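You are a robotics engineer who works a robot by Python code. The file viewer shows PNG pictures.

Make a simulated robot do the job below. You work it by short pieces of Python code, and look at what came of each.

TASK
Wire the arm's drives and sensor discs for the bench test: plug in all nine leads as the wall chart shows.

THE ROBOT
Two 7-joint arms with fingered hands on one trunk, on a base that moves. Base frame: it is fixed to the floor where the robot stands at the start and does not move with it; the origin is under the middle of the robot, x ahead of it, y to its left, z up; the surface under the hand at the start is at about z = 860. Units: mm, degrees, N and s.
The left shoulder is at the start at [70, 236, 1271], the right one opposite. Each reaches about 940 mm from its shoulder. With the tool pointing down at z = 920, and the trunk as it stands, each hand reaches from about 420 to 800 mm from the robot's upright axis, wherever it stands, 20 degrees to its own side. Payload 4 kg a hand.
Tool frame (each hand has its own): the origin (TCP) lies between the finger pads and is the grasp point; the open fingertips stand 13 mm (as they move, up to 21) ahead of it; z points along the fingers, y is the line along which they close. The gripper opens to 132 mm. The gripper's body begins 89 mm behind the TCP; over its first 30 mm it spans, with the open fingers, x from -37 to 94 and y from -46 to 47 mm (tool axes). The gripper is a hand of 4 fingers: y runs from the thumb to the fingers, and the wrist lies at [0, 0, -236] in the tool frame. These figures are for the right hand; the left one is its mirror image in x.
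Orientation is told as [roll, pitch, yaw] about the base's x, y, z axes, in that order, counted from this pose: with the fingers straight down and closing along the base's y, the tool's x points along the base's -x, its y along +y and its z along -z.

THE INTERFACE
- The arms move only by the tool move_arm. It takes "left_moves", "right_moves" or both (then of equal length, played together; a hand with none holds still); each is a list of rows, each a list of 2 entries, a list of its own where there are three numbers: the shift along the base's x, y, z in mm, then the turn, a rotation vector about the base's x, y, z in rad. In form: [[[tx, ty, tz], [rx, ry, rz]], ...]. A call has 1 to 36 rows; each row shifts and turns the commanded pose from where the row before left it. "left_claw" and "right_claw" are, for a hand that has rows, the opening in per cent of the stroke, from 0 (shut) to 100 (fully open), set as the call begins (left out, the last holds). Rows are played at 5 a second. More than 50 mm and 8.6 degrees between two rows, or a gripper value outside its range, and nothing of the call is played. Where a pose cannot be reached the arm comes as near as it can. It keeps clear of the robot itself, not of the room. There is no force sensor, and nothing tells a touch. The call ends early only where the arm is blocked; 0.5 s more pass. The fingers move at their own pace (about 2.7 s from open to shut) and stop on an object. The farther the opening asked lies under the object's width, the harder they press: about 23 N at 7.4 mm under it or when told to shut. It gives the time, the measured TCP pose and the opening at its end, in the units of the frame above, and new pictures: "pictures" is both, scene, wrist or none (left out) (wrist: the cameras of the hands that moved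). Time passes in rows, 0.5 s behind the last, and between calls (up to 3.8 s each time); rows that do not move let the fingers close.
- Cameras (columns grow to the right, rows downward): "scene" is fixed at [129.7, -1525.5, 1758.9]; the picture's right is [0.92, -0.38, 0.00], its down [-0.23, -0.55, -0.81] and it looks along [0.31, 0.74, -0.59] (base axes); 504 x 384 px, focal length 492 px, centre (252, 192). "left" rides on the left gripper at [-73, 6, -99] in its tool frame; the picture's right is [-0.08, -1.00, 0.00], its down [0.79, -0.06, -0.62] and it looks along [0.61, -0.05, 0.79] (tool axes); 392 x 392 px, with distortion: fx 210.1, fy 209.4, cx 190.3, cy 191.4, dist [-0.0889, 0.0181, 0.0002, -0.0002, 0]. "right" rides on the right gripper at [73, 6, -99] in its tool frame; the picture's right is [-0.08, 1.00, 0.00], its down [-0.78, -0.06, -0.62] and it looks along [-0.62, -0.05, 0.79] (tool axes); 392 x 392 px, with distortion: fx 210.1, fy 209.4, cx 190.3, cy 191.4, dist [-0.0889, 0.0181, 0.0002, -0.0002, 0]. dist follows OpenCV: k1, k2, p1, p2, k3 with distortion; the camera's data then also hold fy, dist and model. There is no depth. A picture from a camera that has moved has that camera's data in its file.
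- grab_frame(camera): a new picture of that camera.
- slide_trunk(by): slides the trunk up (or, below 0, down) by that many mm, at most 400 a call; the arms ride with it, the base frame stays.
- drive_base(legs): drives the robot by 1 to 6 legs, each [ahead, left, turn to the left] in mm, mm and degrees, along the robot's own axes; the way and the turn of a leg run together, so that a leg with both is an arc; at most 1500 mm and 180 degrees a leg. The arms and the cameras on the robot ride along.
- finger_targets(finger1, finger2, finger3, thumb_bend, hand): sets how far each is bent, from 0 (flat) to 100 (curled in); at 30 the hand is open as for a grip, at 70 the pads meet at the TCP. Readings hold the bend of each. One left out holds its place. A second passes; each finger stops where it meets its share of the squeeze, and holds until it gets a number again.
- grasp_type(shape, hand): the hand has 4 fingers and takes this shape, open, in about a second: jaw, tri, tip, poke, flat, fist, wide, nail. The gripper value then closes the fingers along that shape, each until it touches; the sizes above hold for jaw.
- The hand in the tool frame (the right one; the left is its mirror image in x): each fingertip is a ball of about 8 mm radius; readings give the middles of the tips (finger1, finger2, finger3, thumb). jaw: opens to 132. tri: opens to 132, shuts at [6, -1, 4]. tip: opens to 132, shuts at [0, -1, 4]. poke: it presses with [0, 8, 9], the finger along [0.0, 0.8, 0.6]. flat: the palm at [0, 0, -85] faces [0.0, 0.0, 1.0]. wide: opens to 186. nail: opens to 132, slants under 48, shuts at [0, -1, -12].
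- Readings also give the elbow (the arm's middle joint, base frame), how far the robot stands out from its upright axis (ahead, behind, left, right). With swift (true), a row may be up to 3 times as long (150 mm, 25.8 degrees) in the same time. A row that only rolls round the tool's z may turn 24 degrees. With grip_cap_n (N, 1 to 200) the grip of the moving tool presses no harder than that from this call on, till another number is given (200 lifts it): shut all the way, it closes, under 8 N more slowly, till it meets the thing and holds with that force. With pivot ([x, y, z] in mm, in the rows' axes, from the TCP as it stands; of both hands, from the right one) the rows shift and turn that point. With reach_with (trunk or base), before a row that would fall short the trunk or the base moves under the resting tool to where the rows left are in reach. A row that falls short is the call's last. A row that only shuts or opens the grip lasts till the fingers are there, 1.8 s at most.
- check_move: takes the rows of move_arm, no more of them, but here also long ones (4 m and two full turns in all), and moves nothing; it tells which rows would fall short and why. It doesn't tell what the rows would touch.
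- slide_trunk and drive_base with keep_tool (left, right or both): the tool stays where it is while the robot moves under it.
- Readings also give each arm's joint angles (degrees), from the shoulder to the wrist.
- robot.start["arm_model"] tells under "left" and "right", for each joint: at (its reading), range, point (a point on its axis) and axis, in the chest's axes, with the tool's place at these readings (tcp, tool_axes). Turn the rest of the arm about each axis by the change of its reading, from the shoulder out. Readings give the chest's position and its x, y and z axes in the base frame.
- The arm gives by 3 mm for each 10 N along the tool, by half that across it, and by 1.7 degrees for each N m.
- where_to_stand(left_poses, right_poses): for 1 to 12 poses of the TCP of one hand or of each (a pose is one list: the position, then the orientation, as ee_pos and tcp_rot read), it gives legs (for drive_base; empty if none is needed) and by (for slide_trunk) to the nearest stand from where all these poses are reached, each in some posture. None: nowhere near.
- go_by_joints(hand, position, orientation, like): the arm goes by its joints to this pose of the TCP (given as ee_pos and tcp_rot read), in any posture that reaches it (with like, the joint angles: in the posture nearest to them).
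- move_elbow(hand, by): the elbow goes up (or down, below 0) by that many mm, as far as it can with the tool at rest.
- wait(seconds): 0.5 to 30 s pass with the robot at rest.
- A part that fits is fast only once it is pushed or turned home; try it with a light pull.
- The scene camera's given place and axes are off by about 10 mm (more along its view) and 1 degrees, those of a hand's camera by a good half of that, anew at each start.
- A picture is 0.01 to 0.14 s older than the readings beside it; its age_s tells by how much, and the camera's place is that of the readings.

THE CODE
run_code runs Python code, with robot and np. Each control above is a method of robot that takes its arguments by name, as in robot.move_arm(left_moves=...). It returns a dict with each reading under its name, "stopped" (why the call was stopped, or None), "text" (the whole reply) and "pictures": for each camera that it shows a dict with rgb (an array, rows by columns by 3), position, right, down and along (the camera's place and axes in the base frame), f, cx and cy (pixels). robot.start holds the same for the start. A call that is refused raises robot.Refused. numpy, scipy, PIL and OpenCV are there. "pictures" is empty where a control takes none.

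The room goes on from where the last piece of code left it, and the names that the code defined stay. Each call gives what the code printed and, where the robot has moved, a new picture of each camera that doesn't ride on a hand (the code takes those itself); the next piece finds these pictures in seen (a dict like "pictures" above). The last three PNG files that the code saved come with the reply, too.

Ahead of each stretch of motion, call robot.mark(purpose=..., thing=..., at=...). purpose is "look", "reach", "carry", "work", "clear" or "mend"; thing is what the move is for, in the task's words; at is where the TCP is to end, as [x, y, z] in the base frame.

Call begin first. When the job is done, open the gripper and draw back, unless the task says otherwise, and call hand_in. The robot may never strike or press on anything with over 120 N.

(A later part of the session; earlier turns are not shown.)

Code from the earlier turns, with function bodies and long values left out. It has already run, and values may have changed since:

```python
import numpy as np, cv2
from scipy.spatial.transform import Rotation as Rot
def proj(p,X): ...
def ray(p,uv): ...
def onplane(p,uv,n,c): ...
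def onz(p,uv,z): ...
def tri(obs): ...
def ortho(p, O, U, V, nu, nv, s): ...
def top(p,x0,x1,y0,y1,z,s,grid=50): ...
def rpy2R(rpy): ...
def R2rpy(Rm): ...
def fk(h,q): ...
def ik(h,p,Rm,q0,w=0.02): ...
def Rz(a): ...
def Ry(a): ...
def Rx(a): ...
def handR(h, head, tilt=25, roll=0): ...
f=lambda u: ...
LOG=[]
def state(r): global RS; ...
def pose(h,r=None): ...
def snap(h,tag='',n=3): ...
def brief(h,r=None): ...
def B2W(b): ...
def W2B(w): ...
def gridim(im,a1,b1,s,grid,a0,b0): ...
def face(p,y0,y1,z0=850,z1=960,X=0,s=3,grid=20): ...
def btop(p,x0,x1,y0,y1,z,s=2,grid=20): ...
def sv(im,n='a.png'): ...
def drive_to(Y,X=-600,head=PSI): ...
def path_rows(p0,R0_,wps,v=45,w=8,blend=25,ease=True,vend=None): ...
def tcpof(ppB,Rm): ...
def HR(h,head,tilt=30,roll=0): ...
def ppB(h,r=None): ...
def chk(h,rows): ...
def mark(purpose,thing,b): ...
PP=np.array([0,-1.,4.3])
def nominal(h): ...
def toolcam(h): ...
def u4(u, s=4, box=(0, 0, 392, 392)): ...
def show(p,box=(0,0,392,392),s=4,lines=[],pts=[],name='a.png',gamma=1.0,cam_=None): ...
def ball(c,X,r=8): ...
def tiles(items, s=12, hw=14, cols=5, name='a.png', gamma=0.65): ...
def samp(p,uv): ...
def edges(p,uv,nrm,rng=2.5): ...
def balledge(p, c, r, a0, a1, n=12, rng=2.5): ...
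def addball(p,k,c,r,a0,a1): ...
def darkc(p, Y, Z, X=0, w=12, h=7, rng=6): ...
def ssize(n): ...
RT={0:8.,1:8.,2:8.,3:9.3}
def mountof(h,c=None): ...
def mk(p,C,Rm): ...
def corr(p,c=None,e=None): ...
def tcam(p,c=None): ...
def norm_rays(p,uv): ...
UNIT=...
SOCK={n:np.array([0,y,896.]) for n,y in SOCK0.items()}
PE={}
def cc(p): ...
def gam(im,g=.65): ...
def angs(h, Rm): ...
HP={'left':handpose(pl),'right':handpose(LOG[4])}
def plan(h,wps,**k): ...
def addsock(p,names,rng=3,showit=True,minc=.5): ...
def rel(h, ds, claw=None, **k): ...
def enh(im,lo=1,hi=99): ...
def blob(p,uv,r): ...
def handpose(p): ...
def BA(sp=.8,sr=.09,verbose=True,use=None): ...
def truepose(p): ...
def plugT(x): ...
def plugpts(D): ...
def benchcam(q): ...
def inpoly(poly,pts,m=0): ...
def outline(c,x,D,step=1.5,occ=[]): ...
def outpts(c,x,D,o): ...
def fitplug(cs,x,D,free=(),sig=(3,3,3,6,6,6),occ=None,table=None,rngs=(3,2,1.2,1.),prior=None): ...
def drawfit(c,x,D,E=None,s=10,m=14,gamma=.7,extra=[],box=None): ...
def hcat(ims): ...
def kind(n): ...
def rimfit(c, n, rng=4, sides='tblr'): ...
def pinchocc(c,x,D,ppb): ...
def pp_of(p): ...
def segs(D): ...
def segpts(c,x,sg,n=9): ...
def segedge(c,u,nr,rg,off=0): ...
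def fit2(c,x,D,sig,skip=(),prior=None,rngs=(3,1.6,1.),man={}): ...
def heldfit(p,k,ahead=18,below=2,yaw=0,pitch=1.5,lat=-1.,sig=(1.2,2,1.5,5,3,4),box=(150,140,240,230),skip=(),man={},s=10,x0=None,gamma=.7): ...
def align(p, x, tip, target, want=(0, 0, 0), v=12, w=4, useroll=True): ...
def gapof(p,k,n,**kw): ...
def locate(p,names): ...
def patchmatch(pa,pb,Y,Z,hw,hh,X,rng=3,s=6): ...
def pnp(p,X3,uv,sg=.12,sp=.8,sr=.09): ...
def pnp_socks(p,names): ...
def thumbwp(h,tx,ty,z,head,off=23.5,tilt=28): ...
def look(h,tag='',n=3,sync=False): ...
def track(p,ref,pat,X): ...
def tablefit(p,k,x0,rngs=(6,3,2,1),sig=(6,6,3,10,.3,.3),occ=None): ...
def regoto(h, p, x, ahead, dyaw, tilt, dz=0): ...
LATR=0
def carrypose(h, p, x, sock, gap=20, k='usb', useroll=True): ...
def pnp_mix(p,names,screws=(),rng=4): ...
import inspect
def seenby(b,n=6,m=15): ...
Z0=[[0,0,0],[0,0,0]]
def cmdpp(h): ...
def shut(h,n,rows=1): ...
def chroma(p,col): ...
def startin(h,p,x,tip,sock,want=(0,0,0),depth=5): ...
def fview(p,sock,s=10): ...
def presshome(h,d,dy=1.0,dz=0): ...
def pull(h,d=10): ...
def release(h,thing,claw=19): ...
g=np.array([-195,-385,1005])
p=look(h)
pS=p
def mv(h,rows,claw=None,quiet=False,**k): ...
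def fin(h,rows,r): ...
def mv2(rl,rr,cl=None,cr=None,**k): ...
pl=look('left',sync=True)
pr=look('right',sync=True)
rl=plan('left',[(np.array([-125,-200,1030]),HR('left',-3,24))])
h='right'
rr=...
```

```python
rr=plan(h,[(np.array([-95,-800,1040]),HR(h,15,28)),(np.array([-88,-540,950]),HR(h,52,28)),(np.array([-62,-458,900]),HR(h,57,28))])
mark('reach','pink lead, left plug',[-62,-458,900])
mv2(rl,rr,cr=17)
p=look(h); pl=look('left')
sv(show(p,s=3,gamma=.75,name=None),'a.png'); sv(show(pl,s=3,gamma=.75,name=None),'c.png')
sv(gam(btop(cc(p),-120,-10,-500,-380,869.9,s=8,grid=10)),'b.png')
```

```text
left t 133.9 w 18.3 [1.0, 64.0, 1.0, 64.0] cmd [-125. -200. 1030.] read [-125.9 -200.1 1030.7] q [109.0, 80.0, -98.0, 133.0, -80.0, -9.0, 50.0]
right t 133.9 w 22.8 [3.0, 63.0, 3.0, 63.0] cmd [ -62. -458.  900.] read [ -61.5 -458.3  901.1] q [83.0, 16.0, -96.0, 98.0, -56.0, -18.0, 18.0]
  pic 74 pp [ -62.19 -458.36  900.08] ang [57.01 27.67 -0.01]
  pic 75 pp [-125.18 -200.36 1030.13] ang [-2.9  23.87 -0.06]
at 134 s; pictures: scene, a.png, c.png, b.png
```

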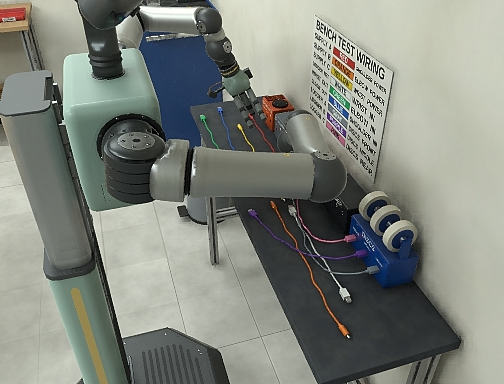

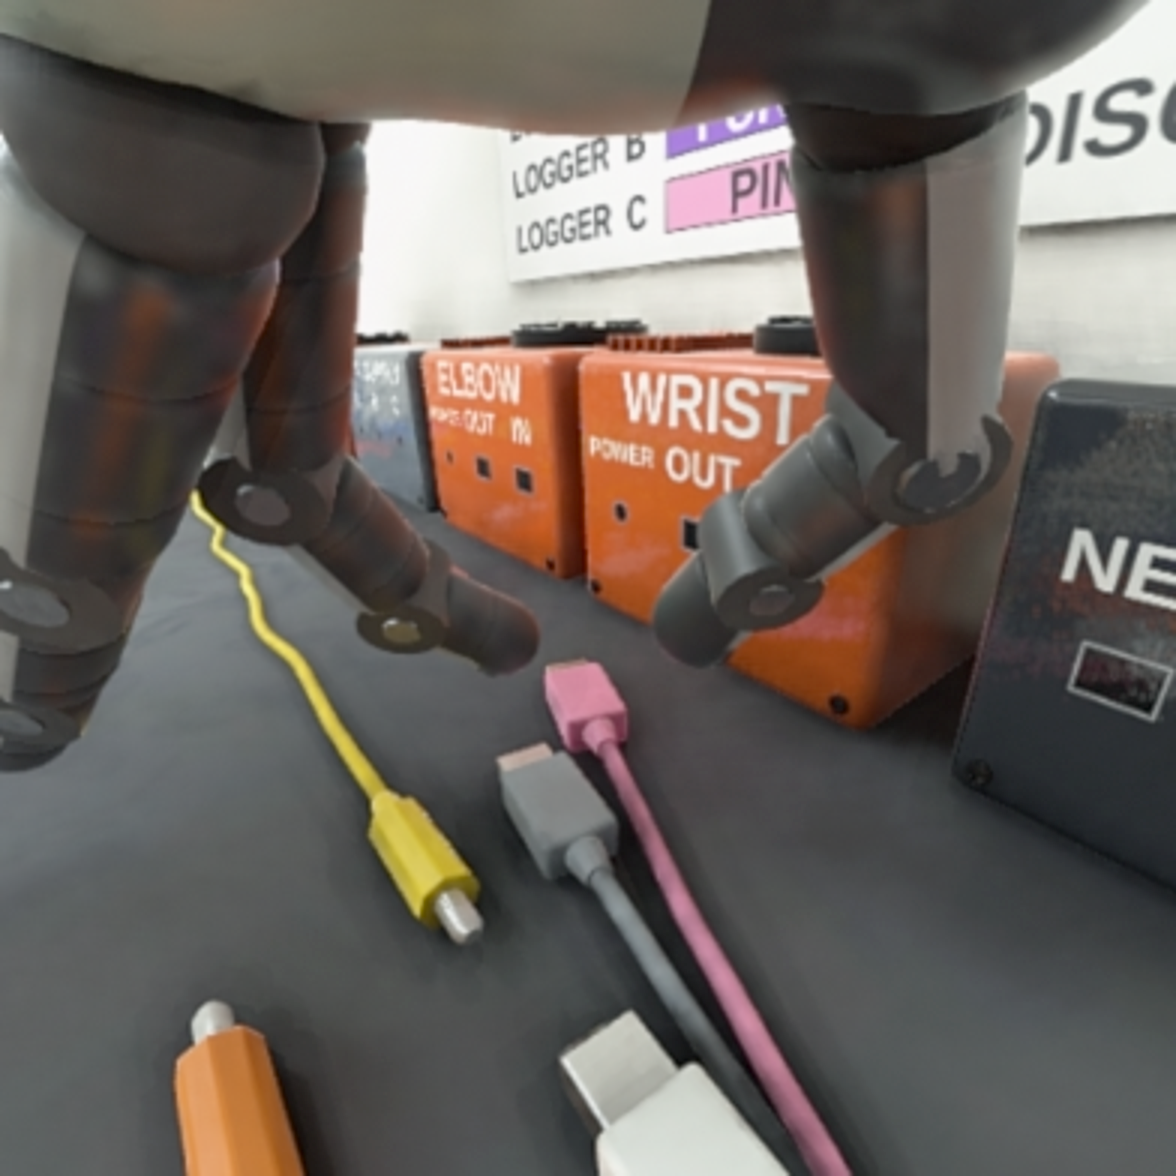

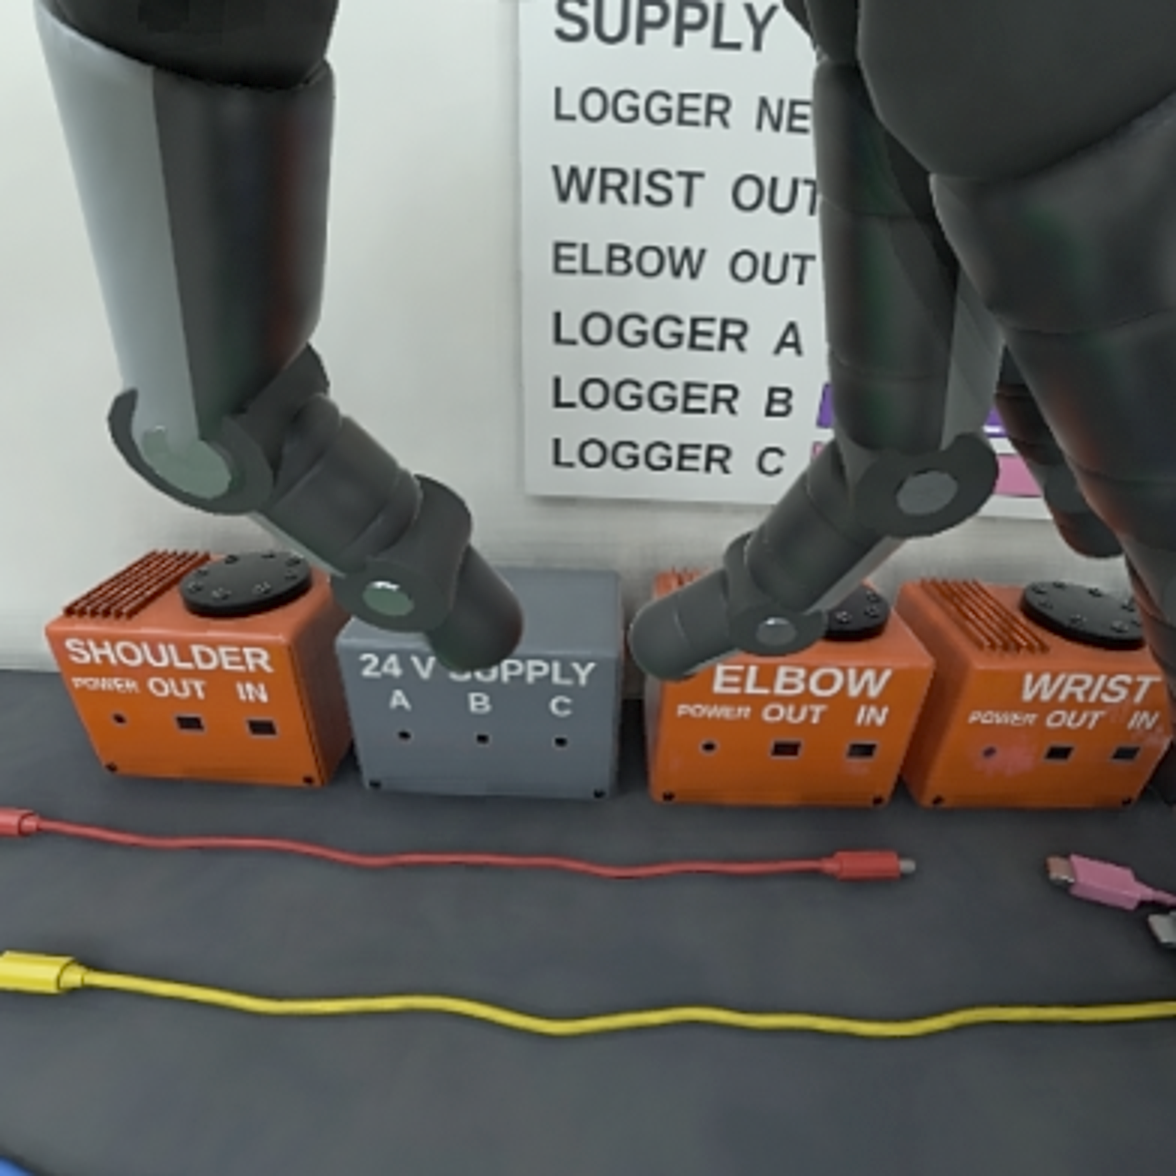

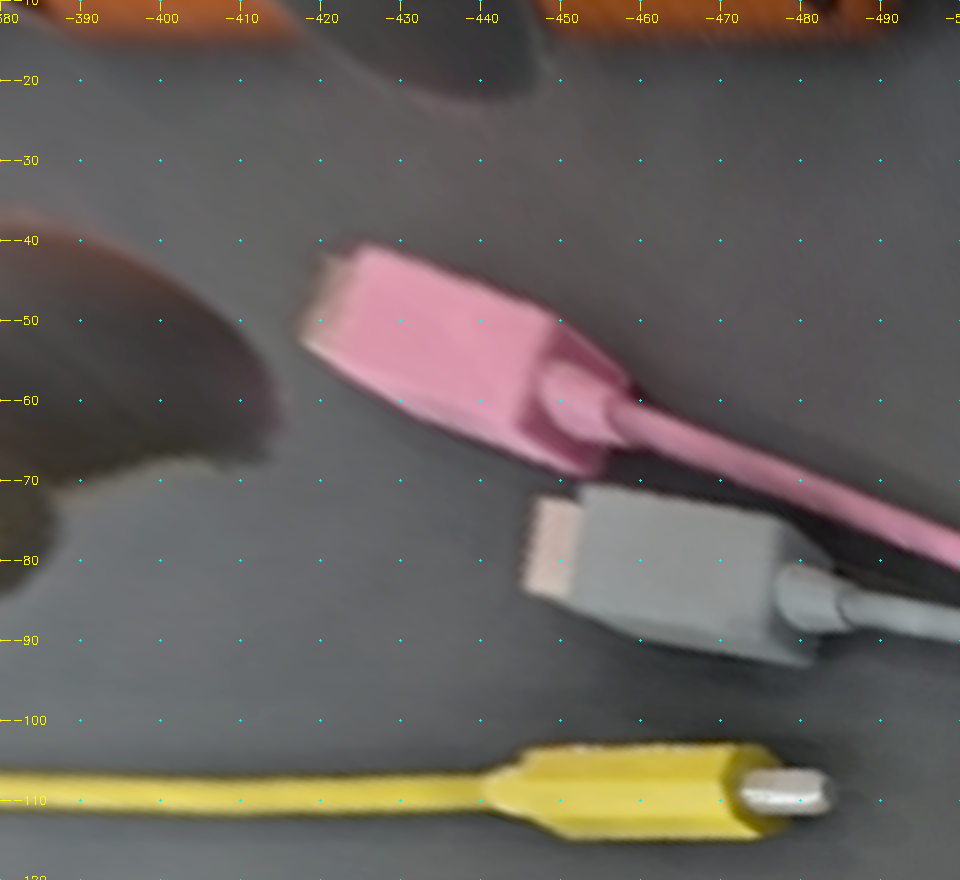

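```python
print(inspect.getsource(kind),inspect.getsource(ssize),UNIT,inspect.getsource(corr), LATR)
pnp_mix(p,['NET','WR_P','EL_IN','EL_OUT'],[])
pnp_mix(pl,['SUP_B','SUP_C','EL_P','EL_OUT','EL_IN','WR_OUT','WR_IN'],[])
sv(face(cc(pl),-200,70,855,960,X=-4,s=6,grid=10),'a.png')
sv(gam(btop(cc(p),-120,-10,-500,-380,869.9,s=8,grid=10)),'b.png'); print(RS['right_fingertips'])
```

```text
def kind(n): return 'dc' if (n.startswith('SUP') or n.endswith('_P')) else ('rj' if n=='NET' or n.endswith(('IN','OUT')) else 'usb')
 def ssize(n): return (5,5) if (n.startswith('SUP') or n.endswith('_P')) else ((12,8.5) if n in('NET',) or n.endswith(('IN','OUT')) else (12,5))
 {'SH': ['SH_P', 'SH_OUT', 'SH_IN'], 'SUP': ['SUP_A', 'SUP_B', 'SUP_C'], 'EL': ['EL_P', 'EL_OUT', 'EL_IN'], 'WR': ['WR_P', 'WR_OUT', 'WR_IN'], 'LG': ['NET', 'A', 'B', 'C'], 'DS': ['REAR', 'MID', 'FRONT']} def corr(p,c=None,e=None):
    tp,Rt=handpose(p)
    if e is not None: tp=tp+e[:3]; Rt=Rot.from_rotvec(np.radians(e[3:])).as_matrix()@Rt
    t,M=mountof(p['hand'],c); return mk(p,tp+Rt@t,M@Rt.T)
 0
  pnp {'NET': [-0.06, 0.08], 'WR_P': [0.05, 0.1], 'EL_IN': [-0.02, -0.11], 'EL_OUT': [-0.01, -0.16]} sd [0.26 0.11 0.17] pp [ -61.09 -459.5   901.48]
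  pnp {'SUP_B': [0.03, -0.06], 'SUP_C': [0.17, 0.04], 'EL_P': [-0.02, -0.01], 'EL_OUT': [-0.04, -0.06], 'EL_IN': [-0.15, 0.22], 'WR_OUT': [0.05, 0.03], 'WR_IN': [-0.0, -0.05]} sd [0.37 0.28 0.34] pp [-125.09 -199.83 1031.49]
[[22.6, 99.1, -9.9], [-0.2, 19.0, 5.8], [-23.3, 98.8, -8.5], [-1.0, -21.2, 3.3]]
at 134 s; pictures: a.png, b.png
```

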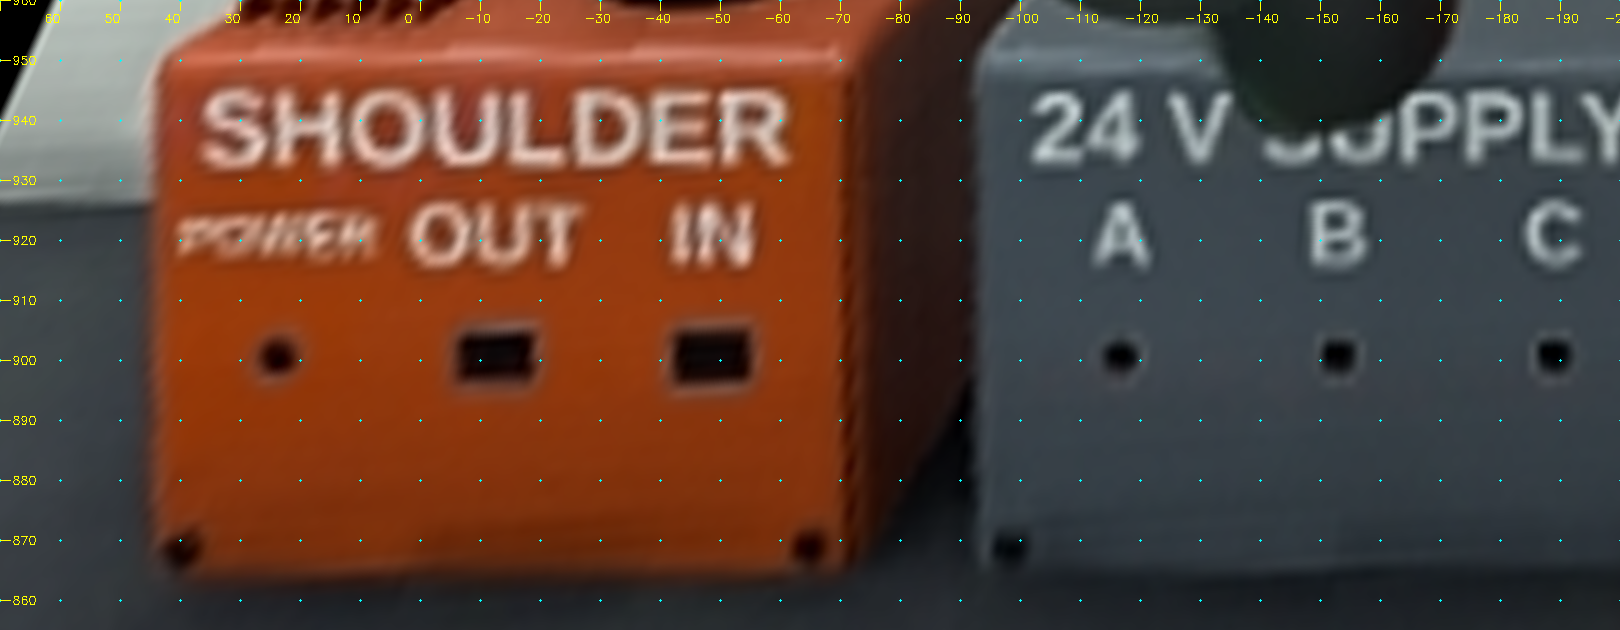

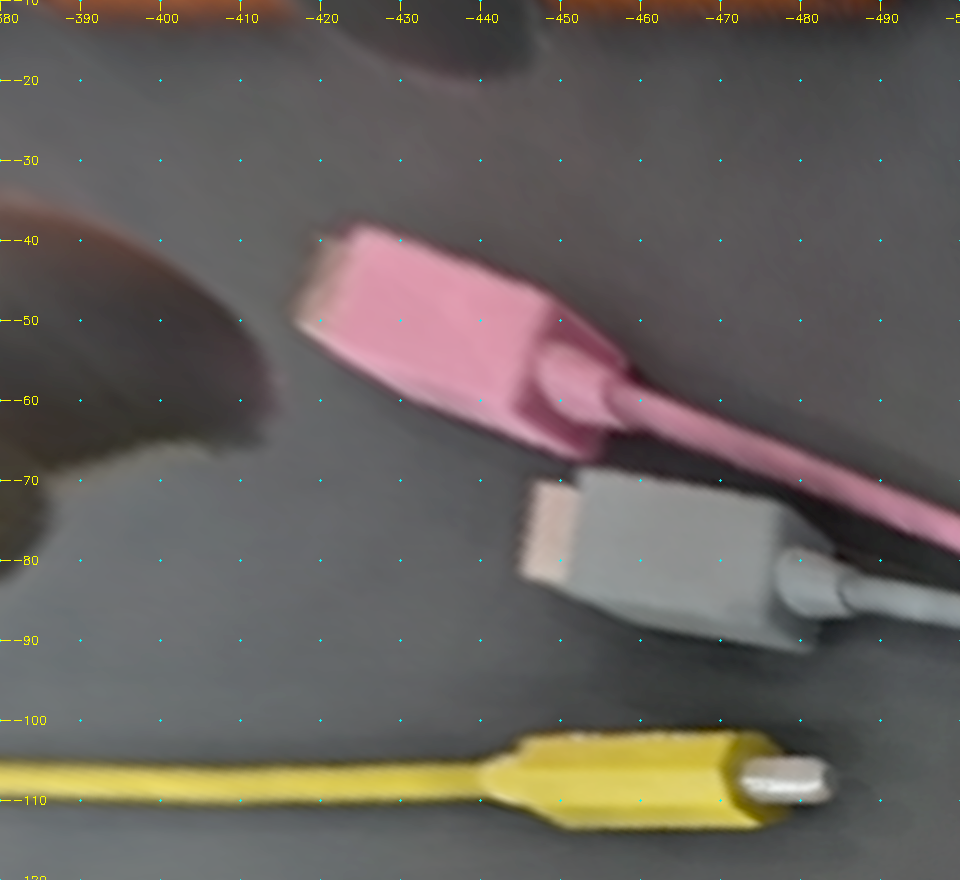

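```python
SOCK['SUP_A']=np.array([-3.7,-116.8,900.2]); SOCK['SH_IN']=np.array([-4.,-48.5,900.2]); SOCK['SH_OUT']=np.array([-4.1,-12.5,900.2]); SOCK['SH_P']=np.array([-4.2,23.5,900.2])
LATR=-1.0
BOX={'left':(150,140,240,230),'right':(142,140,232,230)}
def pick(h,p,x,ahead,dyaw,thing,zt=870.2,force=4,lift=(4,5,6),claw=None):
    p0,d,R2=regoto(h,p,np.array(x,float),ahead,dyaw,28); g=p0+d; g[2]=zt+p0[2]-pp_of(p)[2]
    mark('reach',thing,g)
    mv(h,plan(h,[(g+[0,0,14],R2),(g,R2)],v=14,blend=6),claw)
    shut(h,force); return g,R2
pG=p
g,R2=pick(h,p,[-45.5,-422,865.2,71,0,0],19,-15,'pink lead, left plug')
mark('carry','pink plug, onto the gray plug for a deeper grip',[-78,-468,880])
rel(h,[(0,0,4),(0,0,6),(0,0,7)])
p=look(h); pnp_mix(p,['NET','WR_P','EL_IN','EL_OUT'],[])
x,tip,im=heldfit(p,'usb',ahead=19,below=5.5,yaw=6,lat=1,pitch=0,skip=('fr',),box=BOX[h]); sv(im,'b.png')
sv(show(p,s=3,gamma=.75,name=None),'a.png')
```

```text
regrip shift [10.2 19.   0. ]
right t 135.2 w 23.1 [3.0, 63.0, 3.0, 63.0] cmd [ -51.8 -439.   868.7] read [ -50.1 -440.8  869.8] q [80.0, 13.0, -99.0, 92.0, -51.0, -20.0, 15.0]
right t 136.5 w 12.1 [11.0, 67.0, 11.0, 65.0] cmd [ -51.8 -439.   868.7] read [ -50.1 -439.5  873. ] q [80.0, 13.0, -99.0, 92.0, -51.0, -20.0, 15.0]
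right t 137.5 w 9.3 [9.0, 71.0, 9.0, 67.0] cmd [ -51.8 -439.   885.7] read [ -52.  -437.2  885.6] q [81.0, 13.0, -98.0, 93.0, -53.0, -19.0, 16.0]
  pic 76 pp [ -51.6  -437.79  884.86] ang [56.07 28.45  0.42]
  pnp {'WR_P': [-0.11, 0.23], 'EL_IN': [-0.01, -0.05], 'EL_OUT': [0.05, -0.18]} sd [0.57 0.64 0.26] pp [ -49.84 -438.74  885.64]
 plug [ -38.54 -418.96  878.81   62.07    6.85   -1.43] sd [1.04 1.3  0.76 0.99 1.   2.14] | from pp [22.72  1.67 -6.83] tip [ -34.49 -411.32  879.85]
   {'sideL': 0.21, 'botL': 0.0, 'topL': 0.03, 'tipL': 1.78, 'sideR': 0.44, 'botR': -0.18, 'topR': -0.23, 'tipR': -0.17}
at 138 s; pictures: scene, b.png, a.png
```

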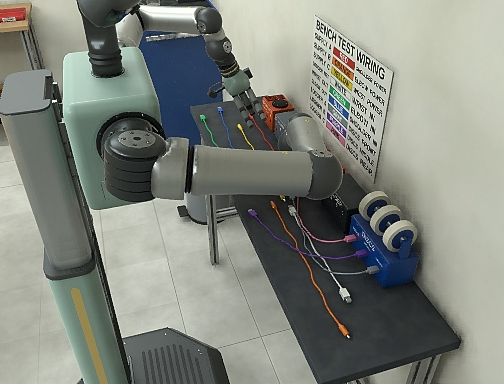

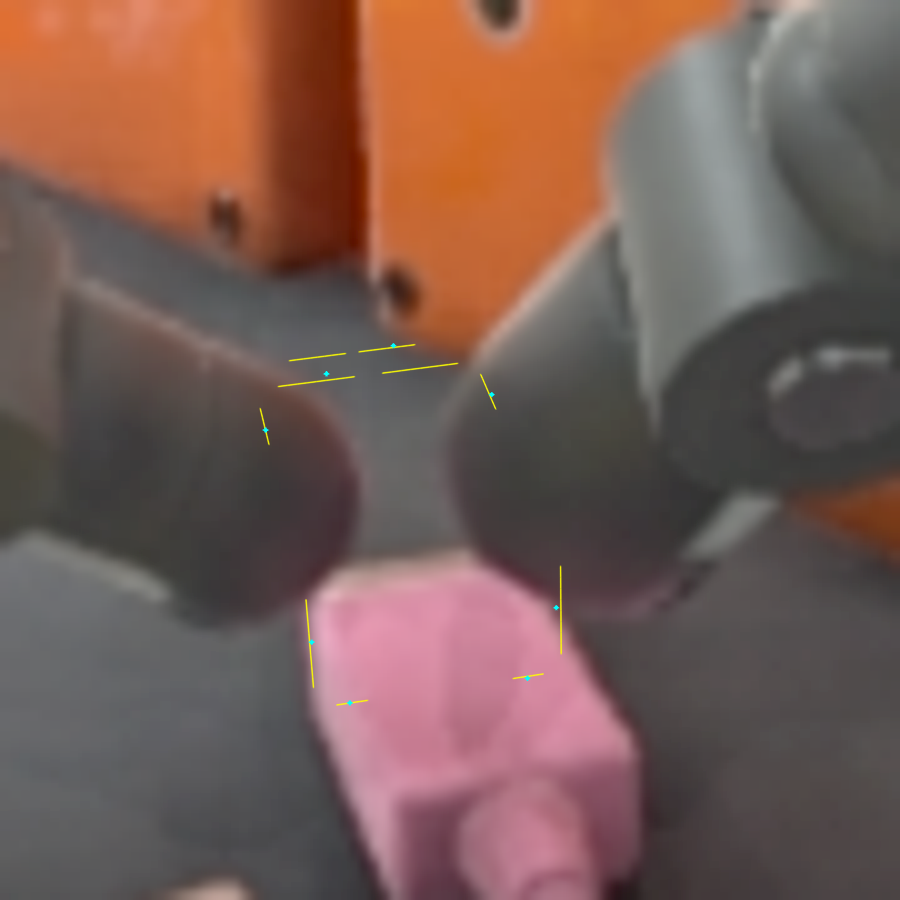

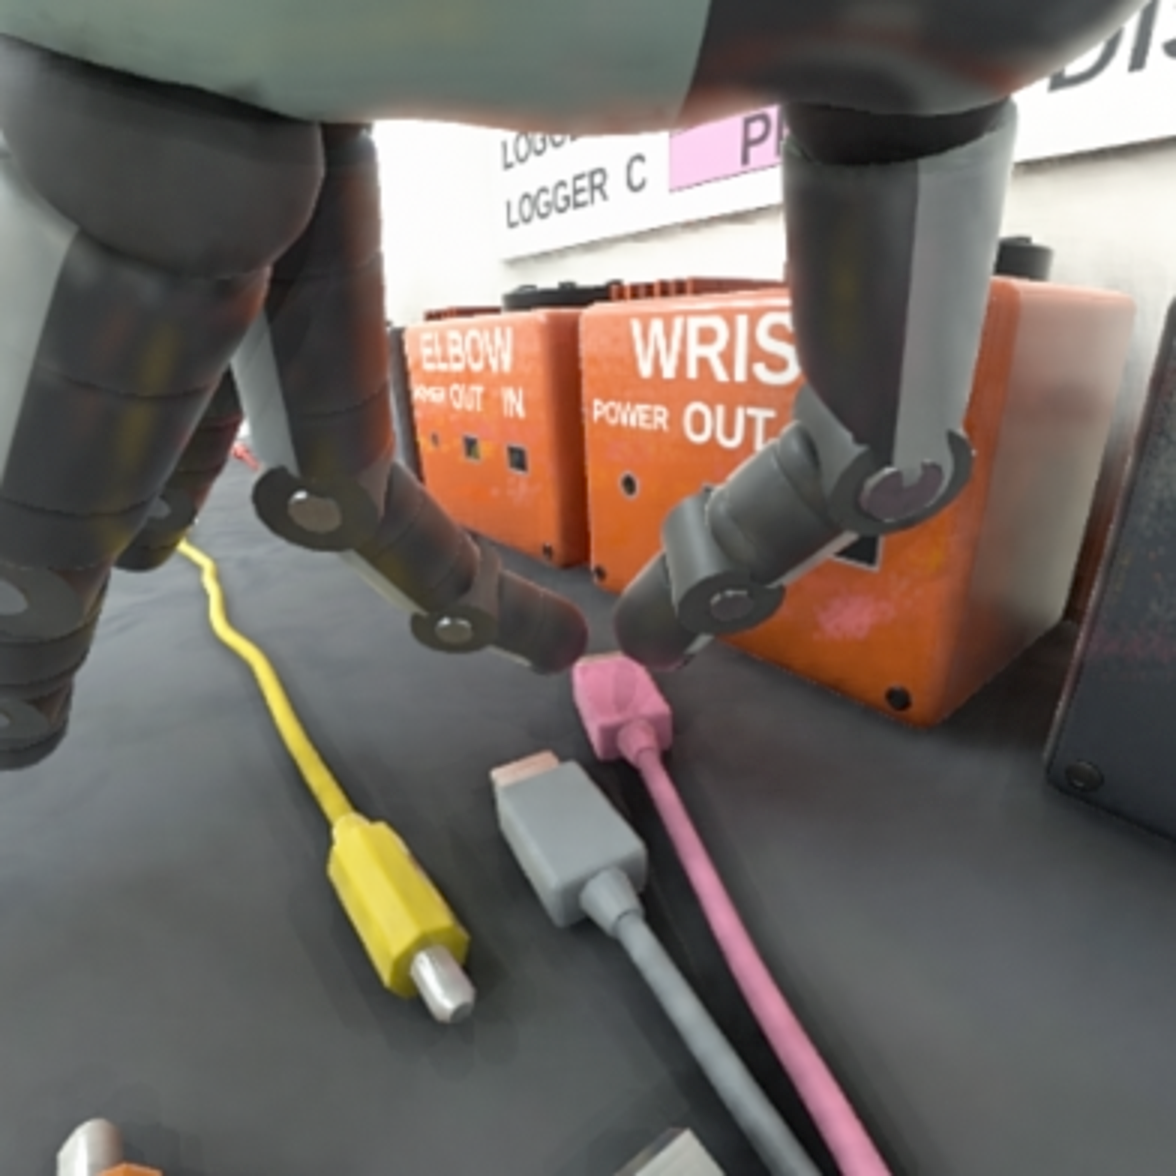

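```python
print(RT)
for q in LOG:
    try:
        tp,Rt=truepose(q); b=pp_of(q)
        if b[2]<875:
            T=W2B(tp+np.array(q['tips'])@Rt.T)
            print(q['i'],q['hand'],q['tag'],'pnp' if q['i'] in PE else '   ',b.round(1),angs(q['hand'],Rt).round(1),'z f1,f2,f3,th',(T[:,2]-860.4).round(1),q['bend'])
    except Exception as e: print(e)
a=show(LOG[76],(195,160,235,200),20,name=None,gamma=.6); b=show(LOG[76],(150,160,190,200),20,name=None,gamma=.6)
sv(hcat([a,b]),'a.png')
a=show(LOG[73],(290,155,350,215),13,name=None,gamma=.5); b=show(LOG[73],(50,165,110,225),13,name=None,gamma=.5)
sv(hcat([a,b]),'b.png')
```

```text
{0: 8.0, 1: 8.0, 2: 8.0, 3: 9.3}
8 left gray down pnp [ -77.1 -684.   872.2] [-90.3  28.4  -0.1] z f1,f2,f3,th [11.5 10.8 34.1 11. ] [5.0, 63.0, 4.0, 63.0]
9 left gray down2 pnp [ -76.  -684.6  871.5] [-90.3  27.9   0.2] z f1,f2,f3,th [13.3 10.2 36.1 11.1] [1.0, 65.0, 1.0, 64.0]
10 left gray closed     [ -75.4 -684.5  871.6] [-90.2  28.    0.3] z f1,f2,f3,th [12.2 12.5 33.4 12. ] [6.0, 69.0, 6.0, 66.0]
16 left gray light     [ -68.9 -708.4  872.4] [-89.8  28.1  -0.2] z f1,f2,f3,th [ 9.6 11.9 33.3 13.1] [8.0, 66.0, 5.0, 67.0]
17 left gray light down     [ -72.1 -708.8  870.8] [-89.9  28.1   0.1] z f1,f2,f3,th [ 7.7  9.1 30.  11.4] [7.0, 66.0, 8.0, 67.0]
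22 left gray on cord     [ -99.6 -803.8  871.2] [-90.2  28.1  -0. ] z f1,f2,f3,th [14.1 10.7 35.4 11.9] [2.0, 65.0, 1.0, 65.0]
42 left pink drawn out     [ -25.5 -777.8  867.5] [-38.5  30.1  -0.4] z f1,f2,f3,th [ 5.9 13.8 28.  12.6] [6.0, 74.0, 8.0, 65.0]
43 left after block pnp [ -25.2 -780.5  869.9] [-38.5  30.2  -0.3] z f1,f2,f3,th [ 7.9 16.2 30.1 15. ] [6.0, 74.0, 8.0, 65.0]
44 left pink restart pnp [ -36.9 -769.9  872.8] [-37.4  28.2   0.1] z f1,f2,f3,th [15.7 11.4 37.9 11.8] [1.0, 61.0, 1.0, 60.0]
45 left pink drawn out     [ -74.5 -749.4  871.7] [-90.1  27.8   0.1] z f1,f2,f3,th [14.9 11.3 36.8 10.8] [1.0, 61.0, 1.0, 61.0]
47 left pink on cord     [ -94.7 -748.4  870.9] [-99.   28.   -0.1] z f1,f2,f3,th [12.8 10.2 34.7 11.7] [3.0, 65.0, 3.0, 64.0]
48 left pink gripped     [ -93.5 -743.5  871.8] [-101.8   29.9    0.2] z f1,f2,f3,th [15.9 10.5 27.7 12.5] [0.0, 67.0, 13.0, 67.0]
59 left      [-133.2 -896.9  874.9] [-91.   27.9  -0.1] z f1,f2,f3,th [12.2 13.2 31.6 14.8] [9.0, 67.0, 12.0, 66.0]
61 left      [-142.2 -897.6  871.9] [-91.   27.9  -0. ] z f1,f2,f3,th [ 9.1 10.2 28.5 13.3] [9.0, 65.0, 13.0, 64.0]
62 left      [-142.6 -897.1  872. ] [-91.   28.    0.1] z f1,f2,f3,th [13.9 10.  37.  11.6] [2.0, 67.0, 2.0, 66.0]
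at 138 s; pictures: a.png, b.png
```

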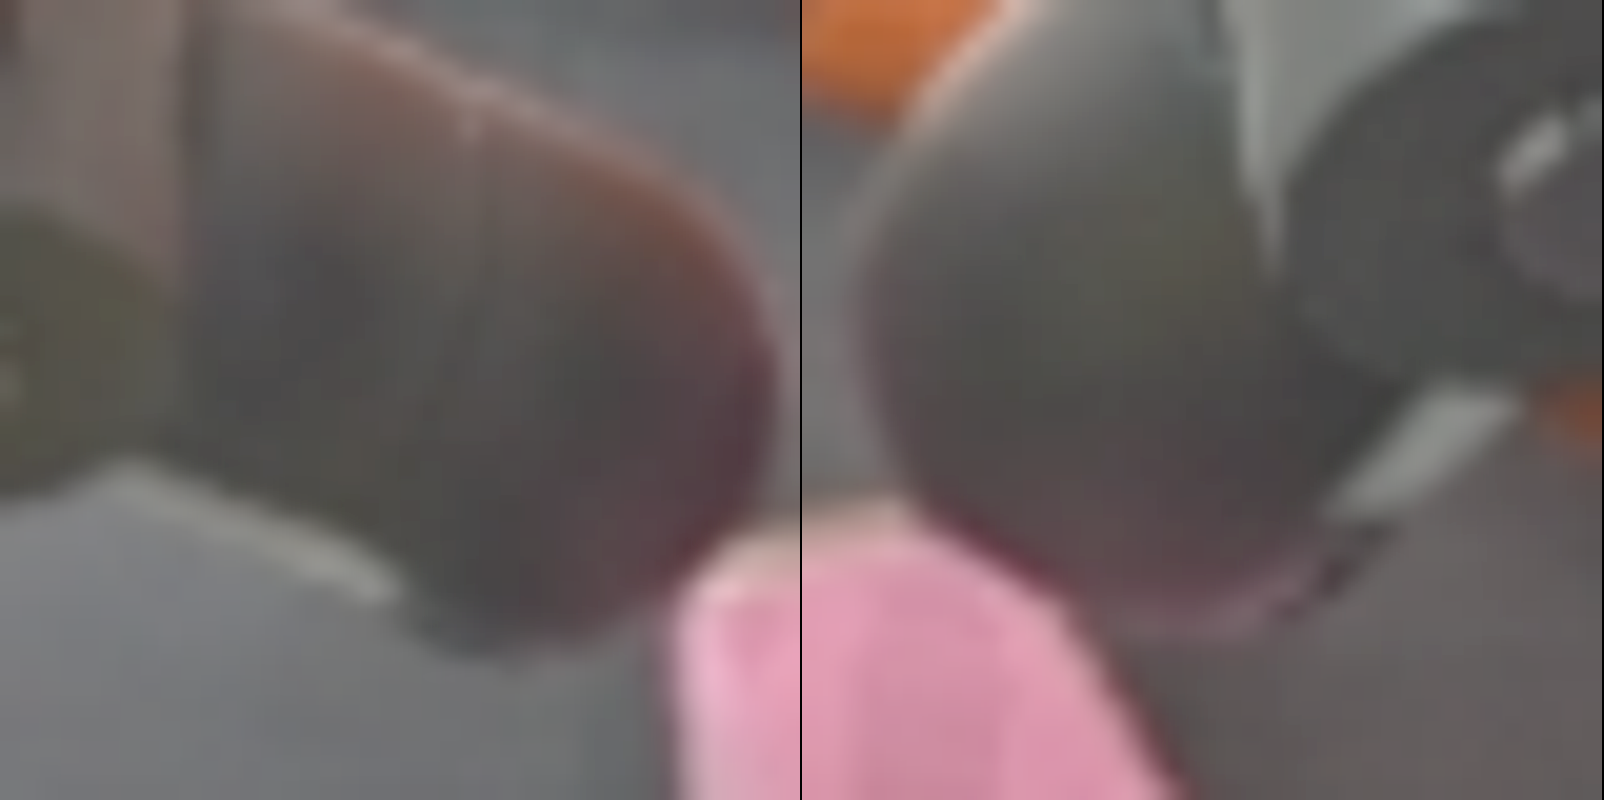

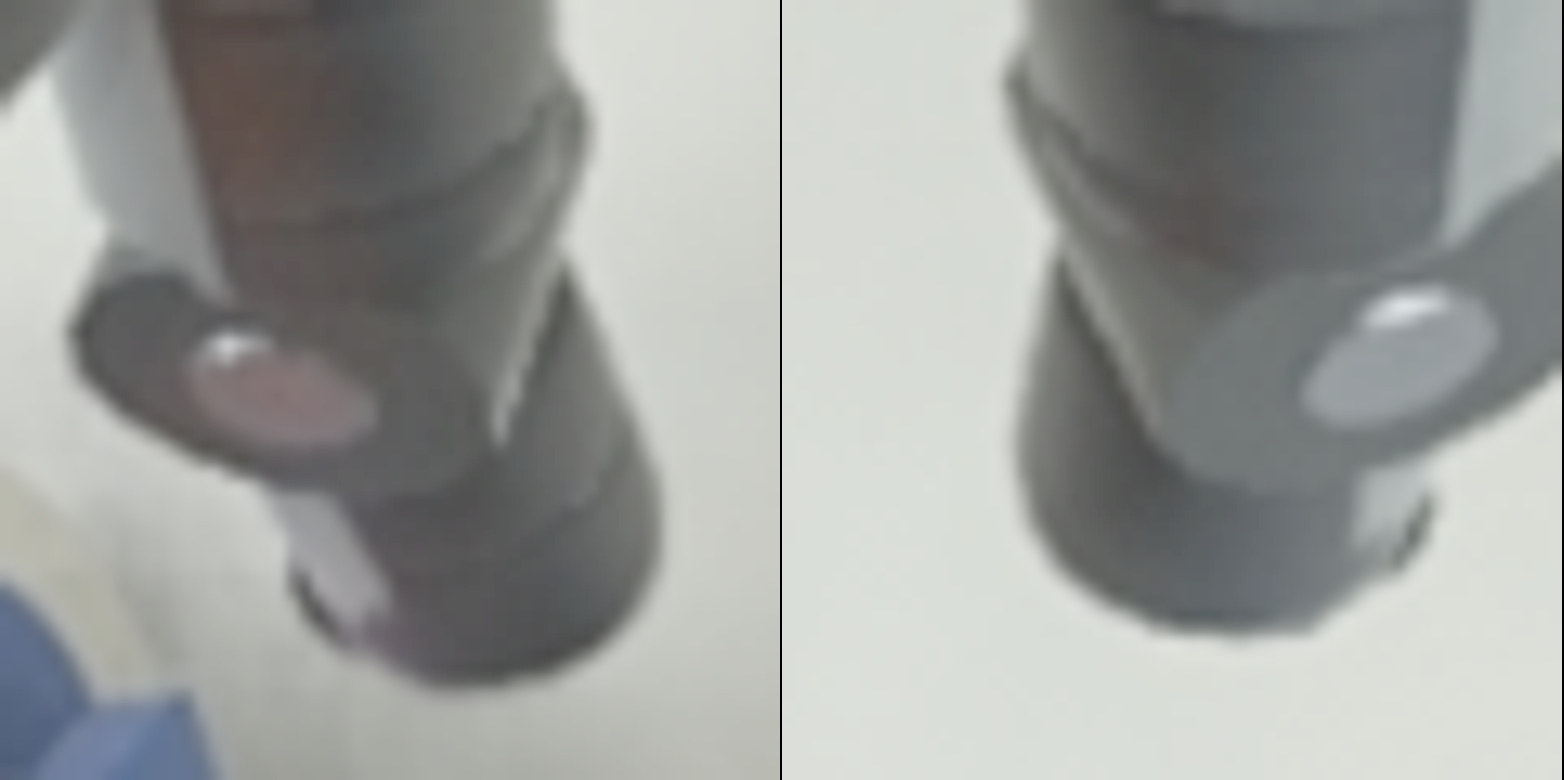

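```python
sv(gam(btop(cc(p),-120,-10,-500,-380,869.9,s=8,grid=10)),'b.png'); print(cmdpp(h),pp_of(p))
```

```text
[ -51.76231482 -439.02466504  885.71583741] [ -49.83501313 -438.74349496  885.63576185]
at 138 s; pictures: b.png
```

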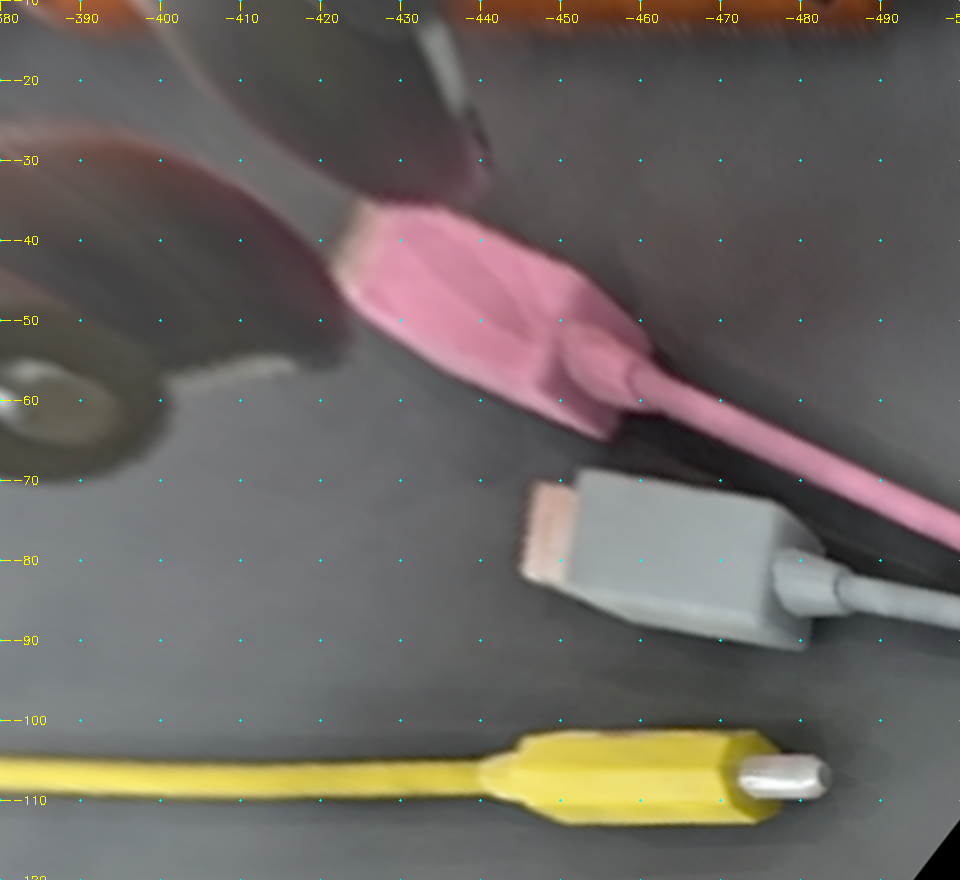

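```python
off=cmdpp(h)-pp_of(p); off[2]=0
mark('mend','pink plug, slide it clear of the wall and grip it square',[-65,-436,871.5])
mv(h,[Z0]+plan(h,[(np.array([-48.3,-442.3,882])+off,HR(h,54,28)),(np.array([-48.3,-442.3,871.4])+off,HR(h,54,28)),(np.array([-57,-439.5,871.4])+off,HR(h,61,28)),(np.array([-66,-436.5,871.4])+off,HR(h,73,28))],v=6,w=5,blend=2,ease=False),16)
p=look(h); pnp_mix(p,['WR_P','EL_IN','EL_OUT','NET'],[])
x,tip,im=heldfit(p,'usb',ahead=19,below=5.5,yaw=2,lat=-1,pitch=0,skip=('fr',),box=BOX[h]); sv(im,'a.png')
sv(gam(btop(cc(p),-120,-10,-500,-380,869.9,s=8,grid=10)),'b.png')
```

```text
right t 140.2 w 20.4 [1.0, 64.0, 1.0, 63.0] cmd [ -67.9 -436.8  871.4] read [ -67.6 -436.2  872.4] q [81.0, 14.0, -100.0, 90.0, -50.0, -10.0, -1.0]
  pic 77 pp [ -67.56 -436.28  871.67] ang [72.75 27.81 -0.25]
  pnp {'WR_P': [-0.18, 0.19], 'EL_IN': [-0.03, -0.12], 'EL_OUT': [0.18, -0.14]} sd [0.58 0.79 0.24] pp [ -66.17 -437.63  871.74]
 plug [ -61.1  -422.38  866.34   74.84   -0.2    -0.76] sd [0.4  0.88 0.47 0.58 0.61 1.8 ] | from pp [16.07 -0.32 -5.4 ] tip [ -58.82 -413.98  866.31]
   {'sideL': -0.32, 'topL': 0.06, 'tipL': 0.04, 'sideR': -0.34, 'botR': 0.01, 'topR': 0.08, 'tipR': -0.06}
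at 140 s; pictures: scene, a.png, b.png
```

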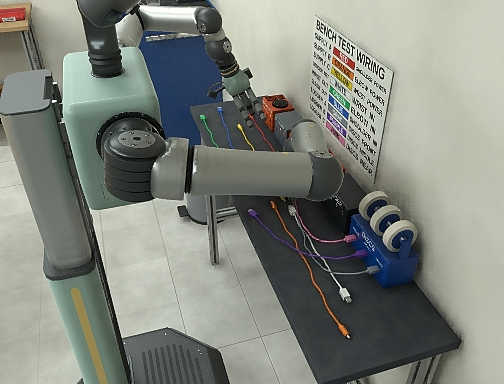

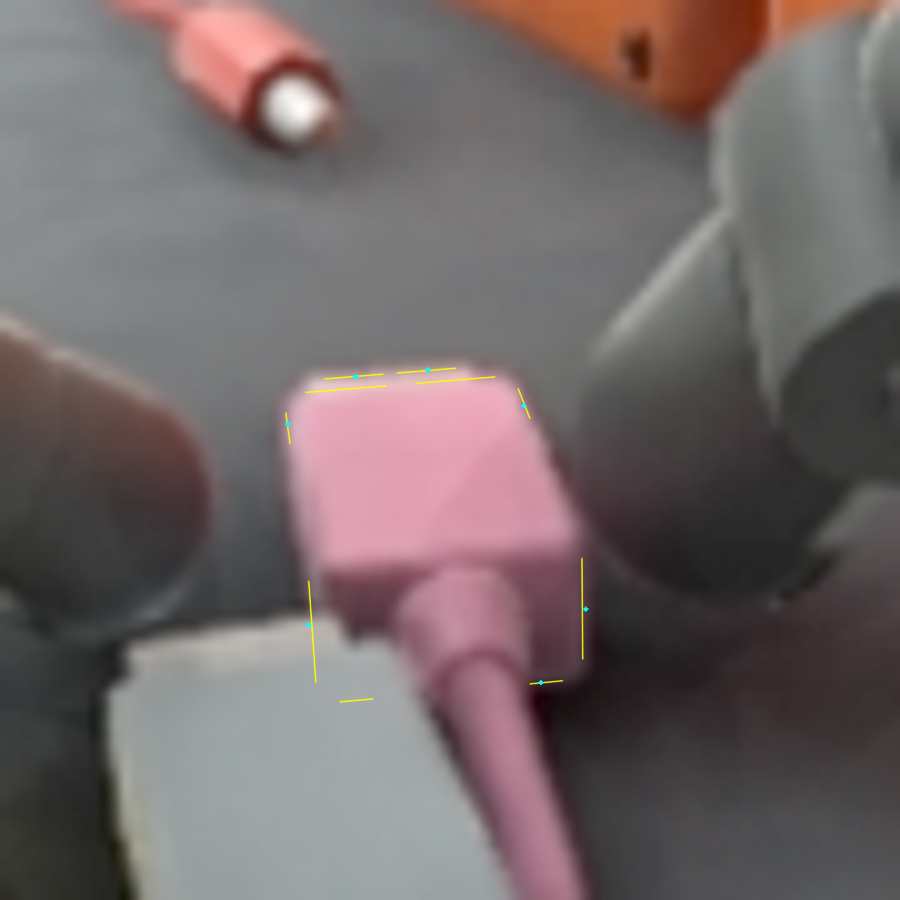

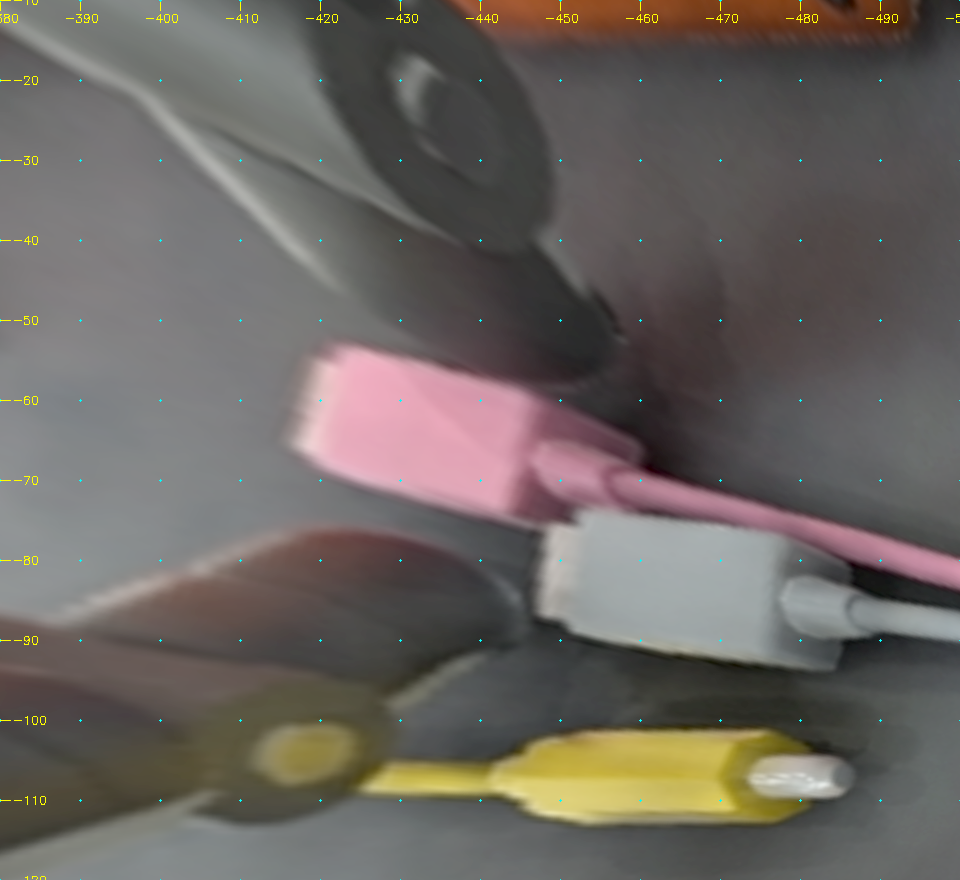

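```python
p0,d,R2=regoto(h,p,np.array([-60.5,-421.7,865.2,75,0,0]),19.3,-.5,28); d[2]=-.3
mv(h,plan(h,[(p0+d,R2),(p0+d+[0,0,-1.9],R2)],v=2.2,blend=.1,ease=False))
shut(h,3.5)
pa=look(h); pnp_mix(pa,['WR_P','EL_IN','EL_OUT'],[]); xa,tip,ima=heldfit(pa,'usb',ahead=19,below=5.5,yaw=1,lat=1,pitch=0,skip=('fr','botL','sideL'),box=BOX[h])
print(RS['right_fingertips'])
mark('carry','pink plug, onto the gray plug for a deeper grip',[-83,-468,880])
rel(h,[(0,0,3),(0,0,3),(0,0,3)])
p=look(h); x,tip,im=heldfit(p,'usb',ahead=19,below=5.5,yaw=1,lat=1,pitch=0,skip=('fr',),box=BOX[h]); sv(hcat([ima,im]),'a.png')
```

```text
regrip shift [ 1.6 -3.   0. ]
right t 141.1 w 19.7 [1.0, 64.0, 1.0, 64.0] cmd [ -66.3 -439.8  869.2] read [ -66.5 -440.1  870.4] q [81.0, 14.0, -100.0, 90.0, -49.0, -8.0, -4.0]
right t 141.8 w 9.3 [1.0, 66.0, 1.0, 66.0] cmd [ -66.3 -439.8  869.2] read [ -65.1 -439.8  872.2] q [81.0, 14.0, -100.0, 90.0, -49.0, -8.0, -4.0]
  pic 78 pp [ -65.21 -440.03  871.7 ] ang [74.54 28.38 -0.14]
  pnp {'WR_P': [-0.03, 0.26], 'EL_IN': [-0.11, -0.11], 'EL_OUT': [0.08, -0.18]} sd [0.48 0.65 0.24] pp [ -63.94 -440.38  872.16]
 plug [ -59.8  -420.58  865.33   77.11    0.7     0.32] sd [0.39 1.02 0.52 0.61 0.67 1.85] | from pp [20.19  1.29 -6.84] tip [ -57.86 -412.1   865.43]
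   {'topL': 0.14, 'tipL': 0.06, 'sideR': 0.01, 'botR': 0.01, 'topR': 0.15, 'tipR': -0.08}
[[23.2, 103.2, -12.6], [-0.2, 13.9, 6.0], [-22.2, 102.9, -12.3], [-0.7, -17.9, 3.8]]
right t 142.9 w 11.9 [13.0, 67.0, 14.0, 66.0] cmd [ -66.3 -439.8  878.2] read [ -67.5 -439.7  877.1] q [82.0, 14.0, -99.0, 91.0, -50.0, -8.0, -3.0]
  pic 79 pp [ -67.18 -439.75  876.6 ] ang [74.65 28.34  0.2 ]
 plug [ -63.07 -420.59  870.38   75.17    0.44    1.99] sd [0.28 0.7  0.35 0.43 0.37 0.91] | from pp [19.57  1.1  -6.23] tip [ -60.84 -412.18  870.45]
   {'sideL': -0.07, 'botL': -0.04, 'topL': 0.17, 'tipL': -0.06, 'sideR': -0.08, 'botR': 0.05, 'topR': 0.18, 'tipR': 0.04}
at 143 s; pictures: scene, a.png
```

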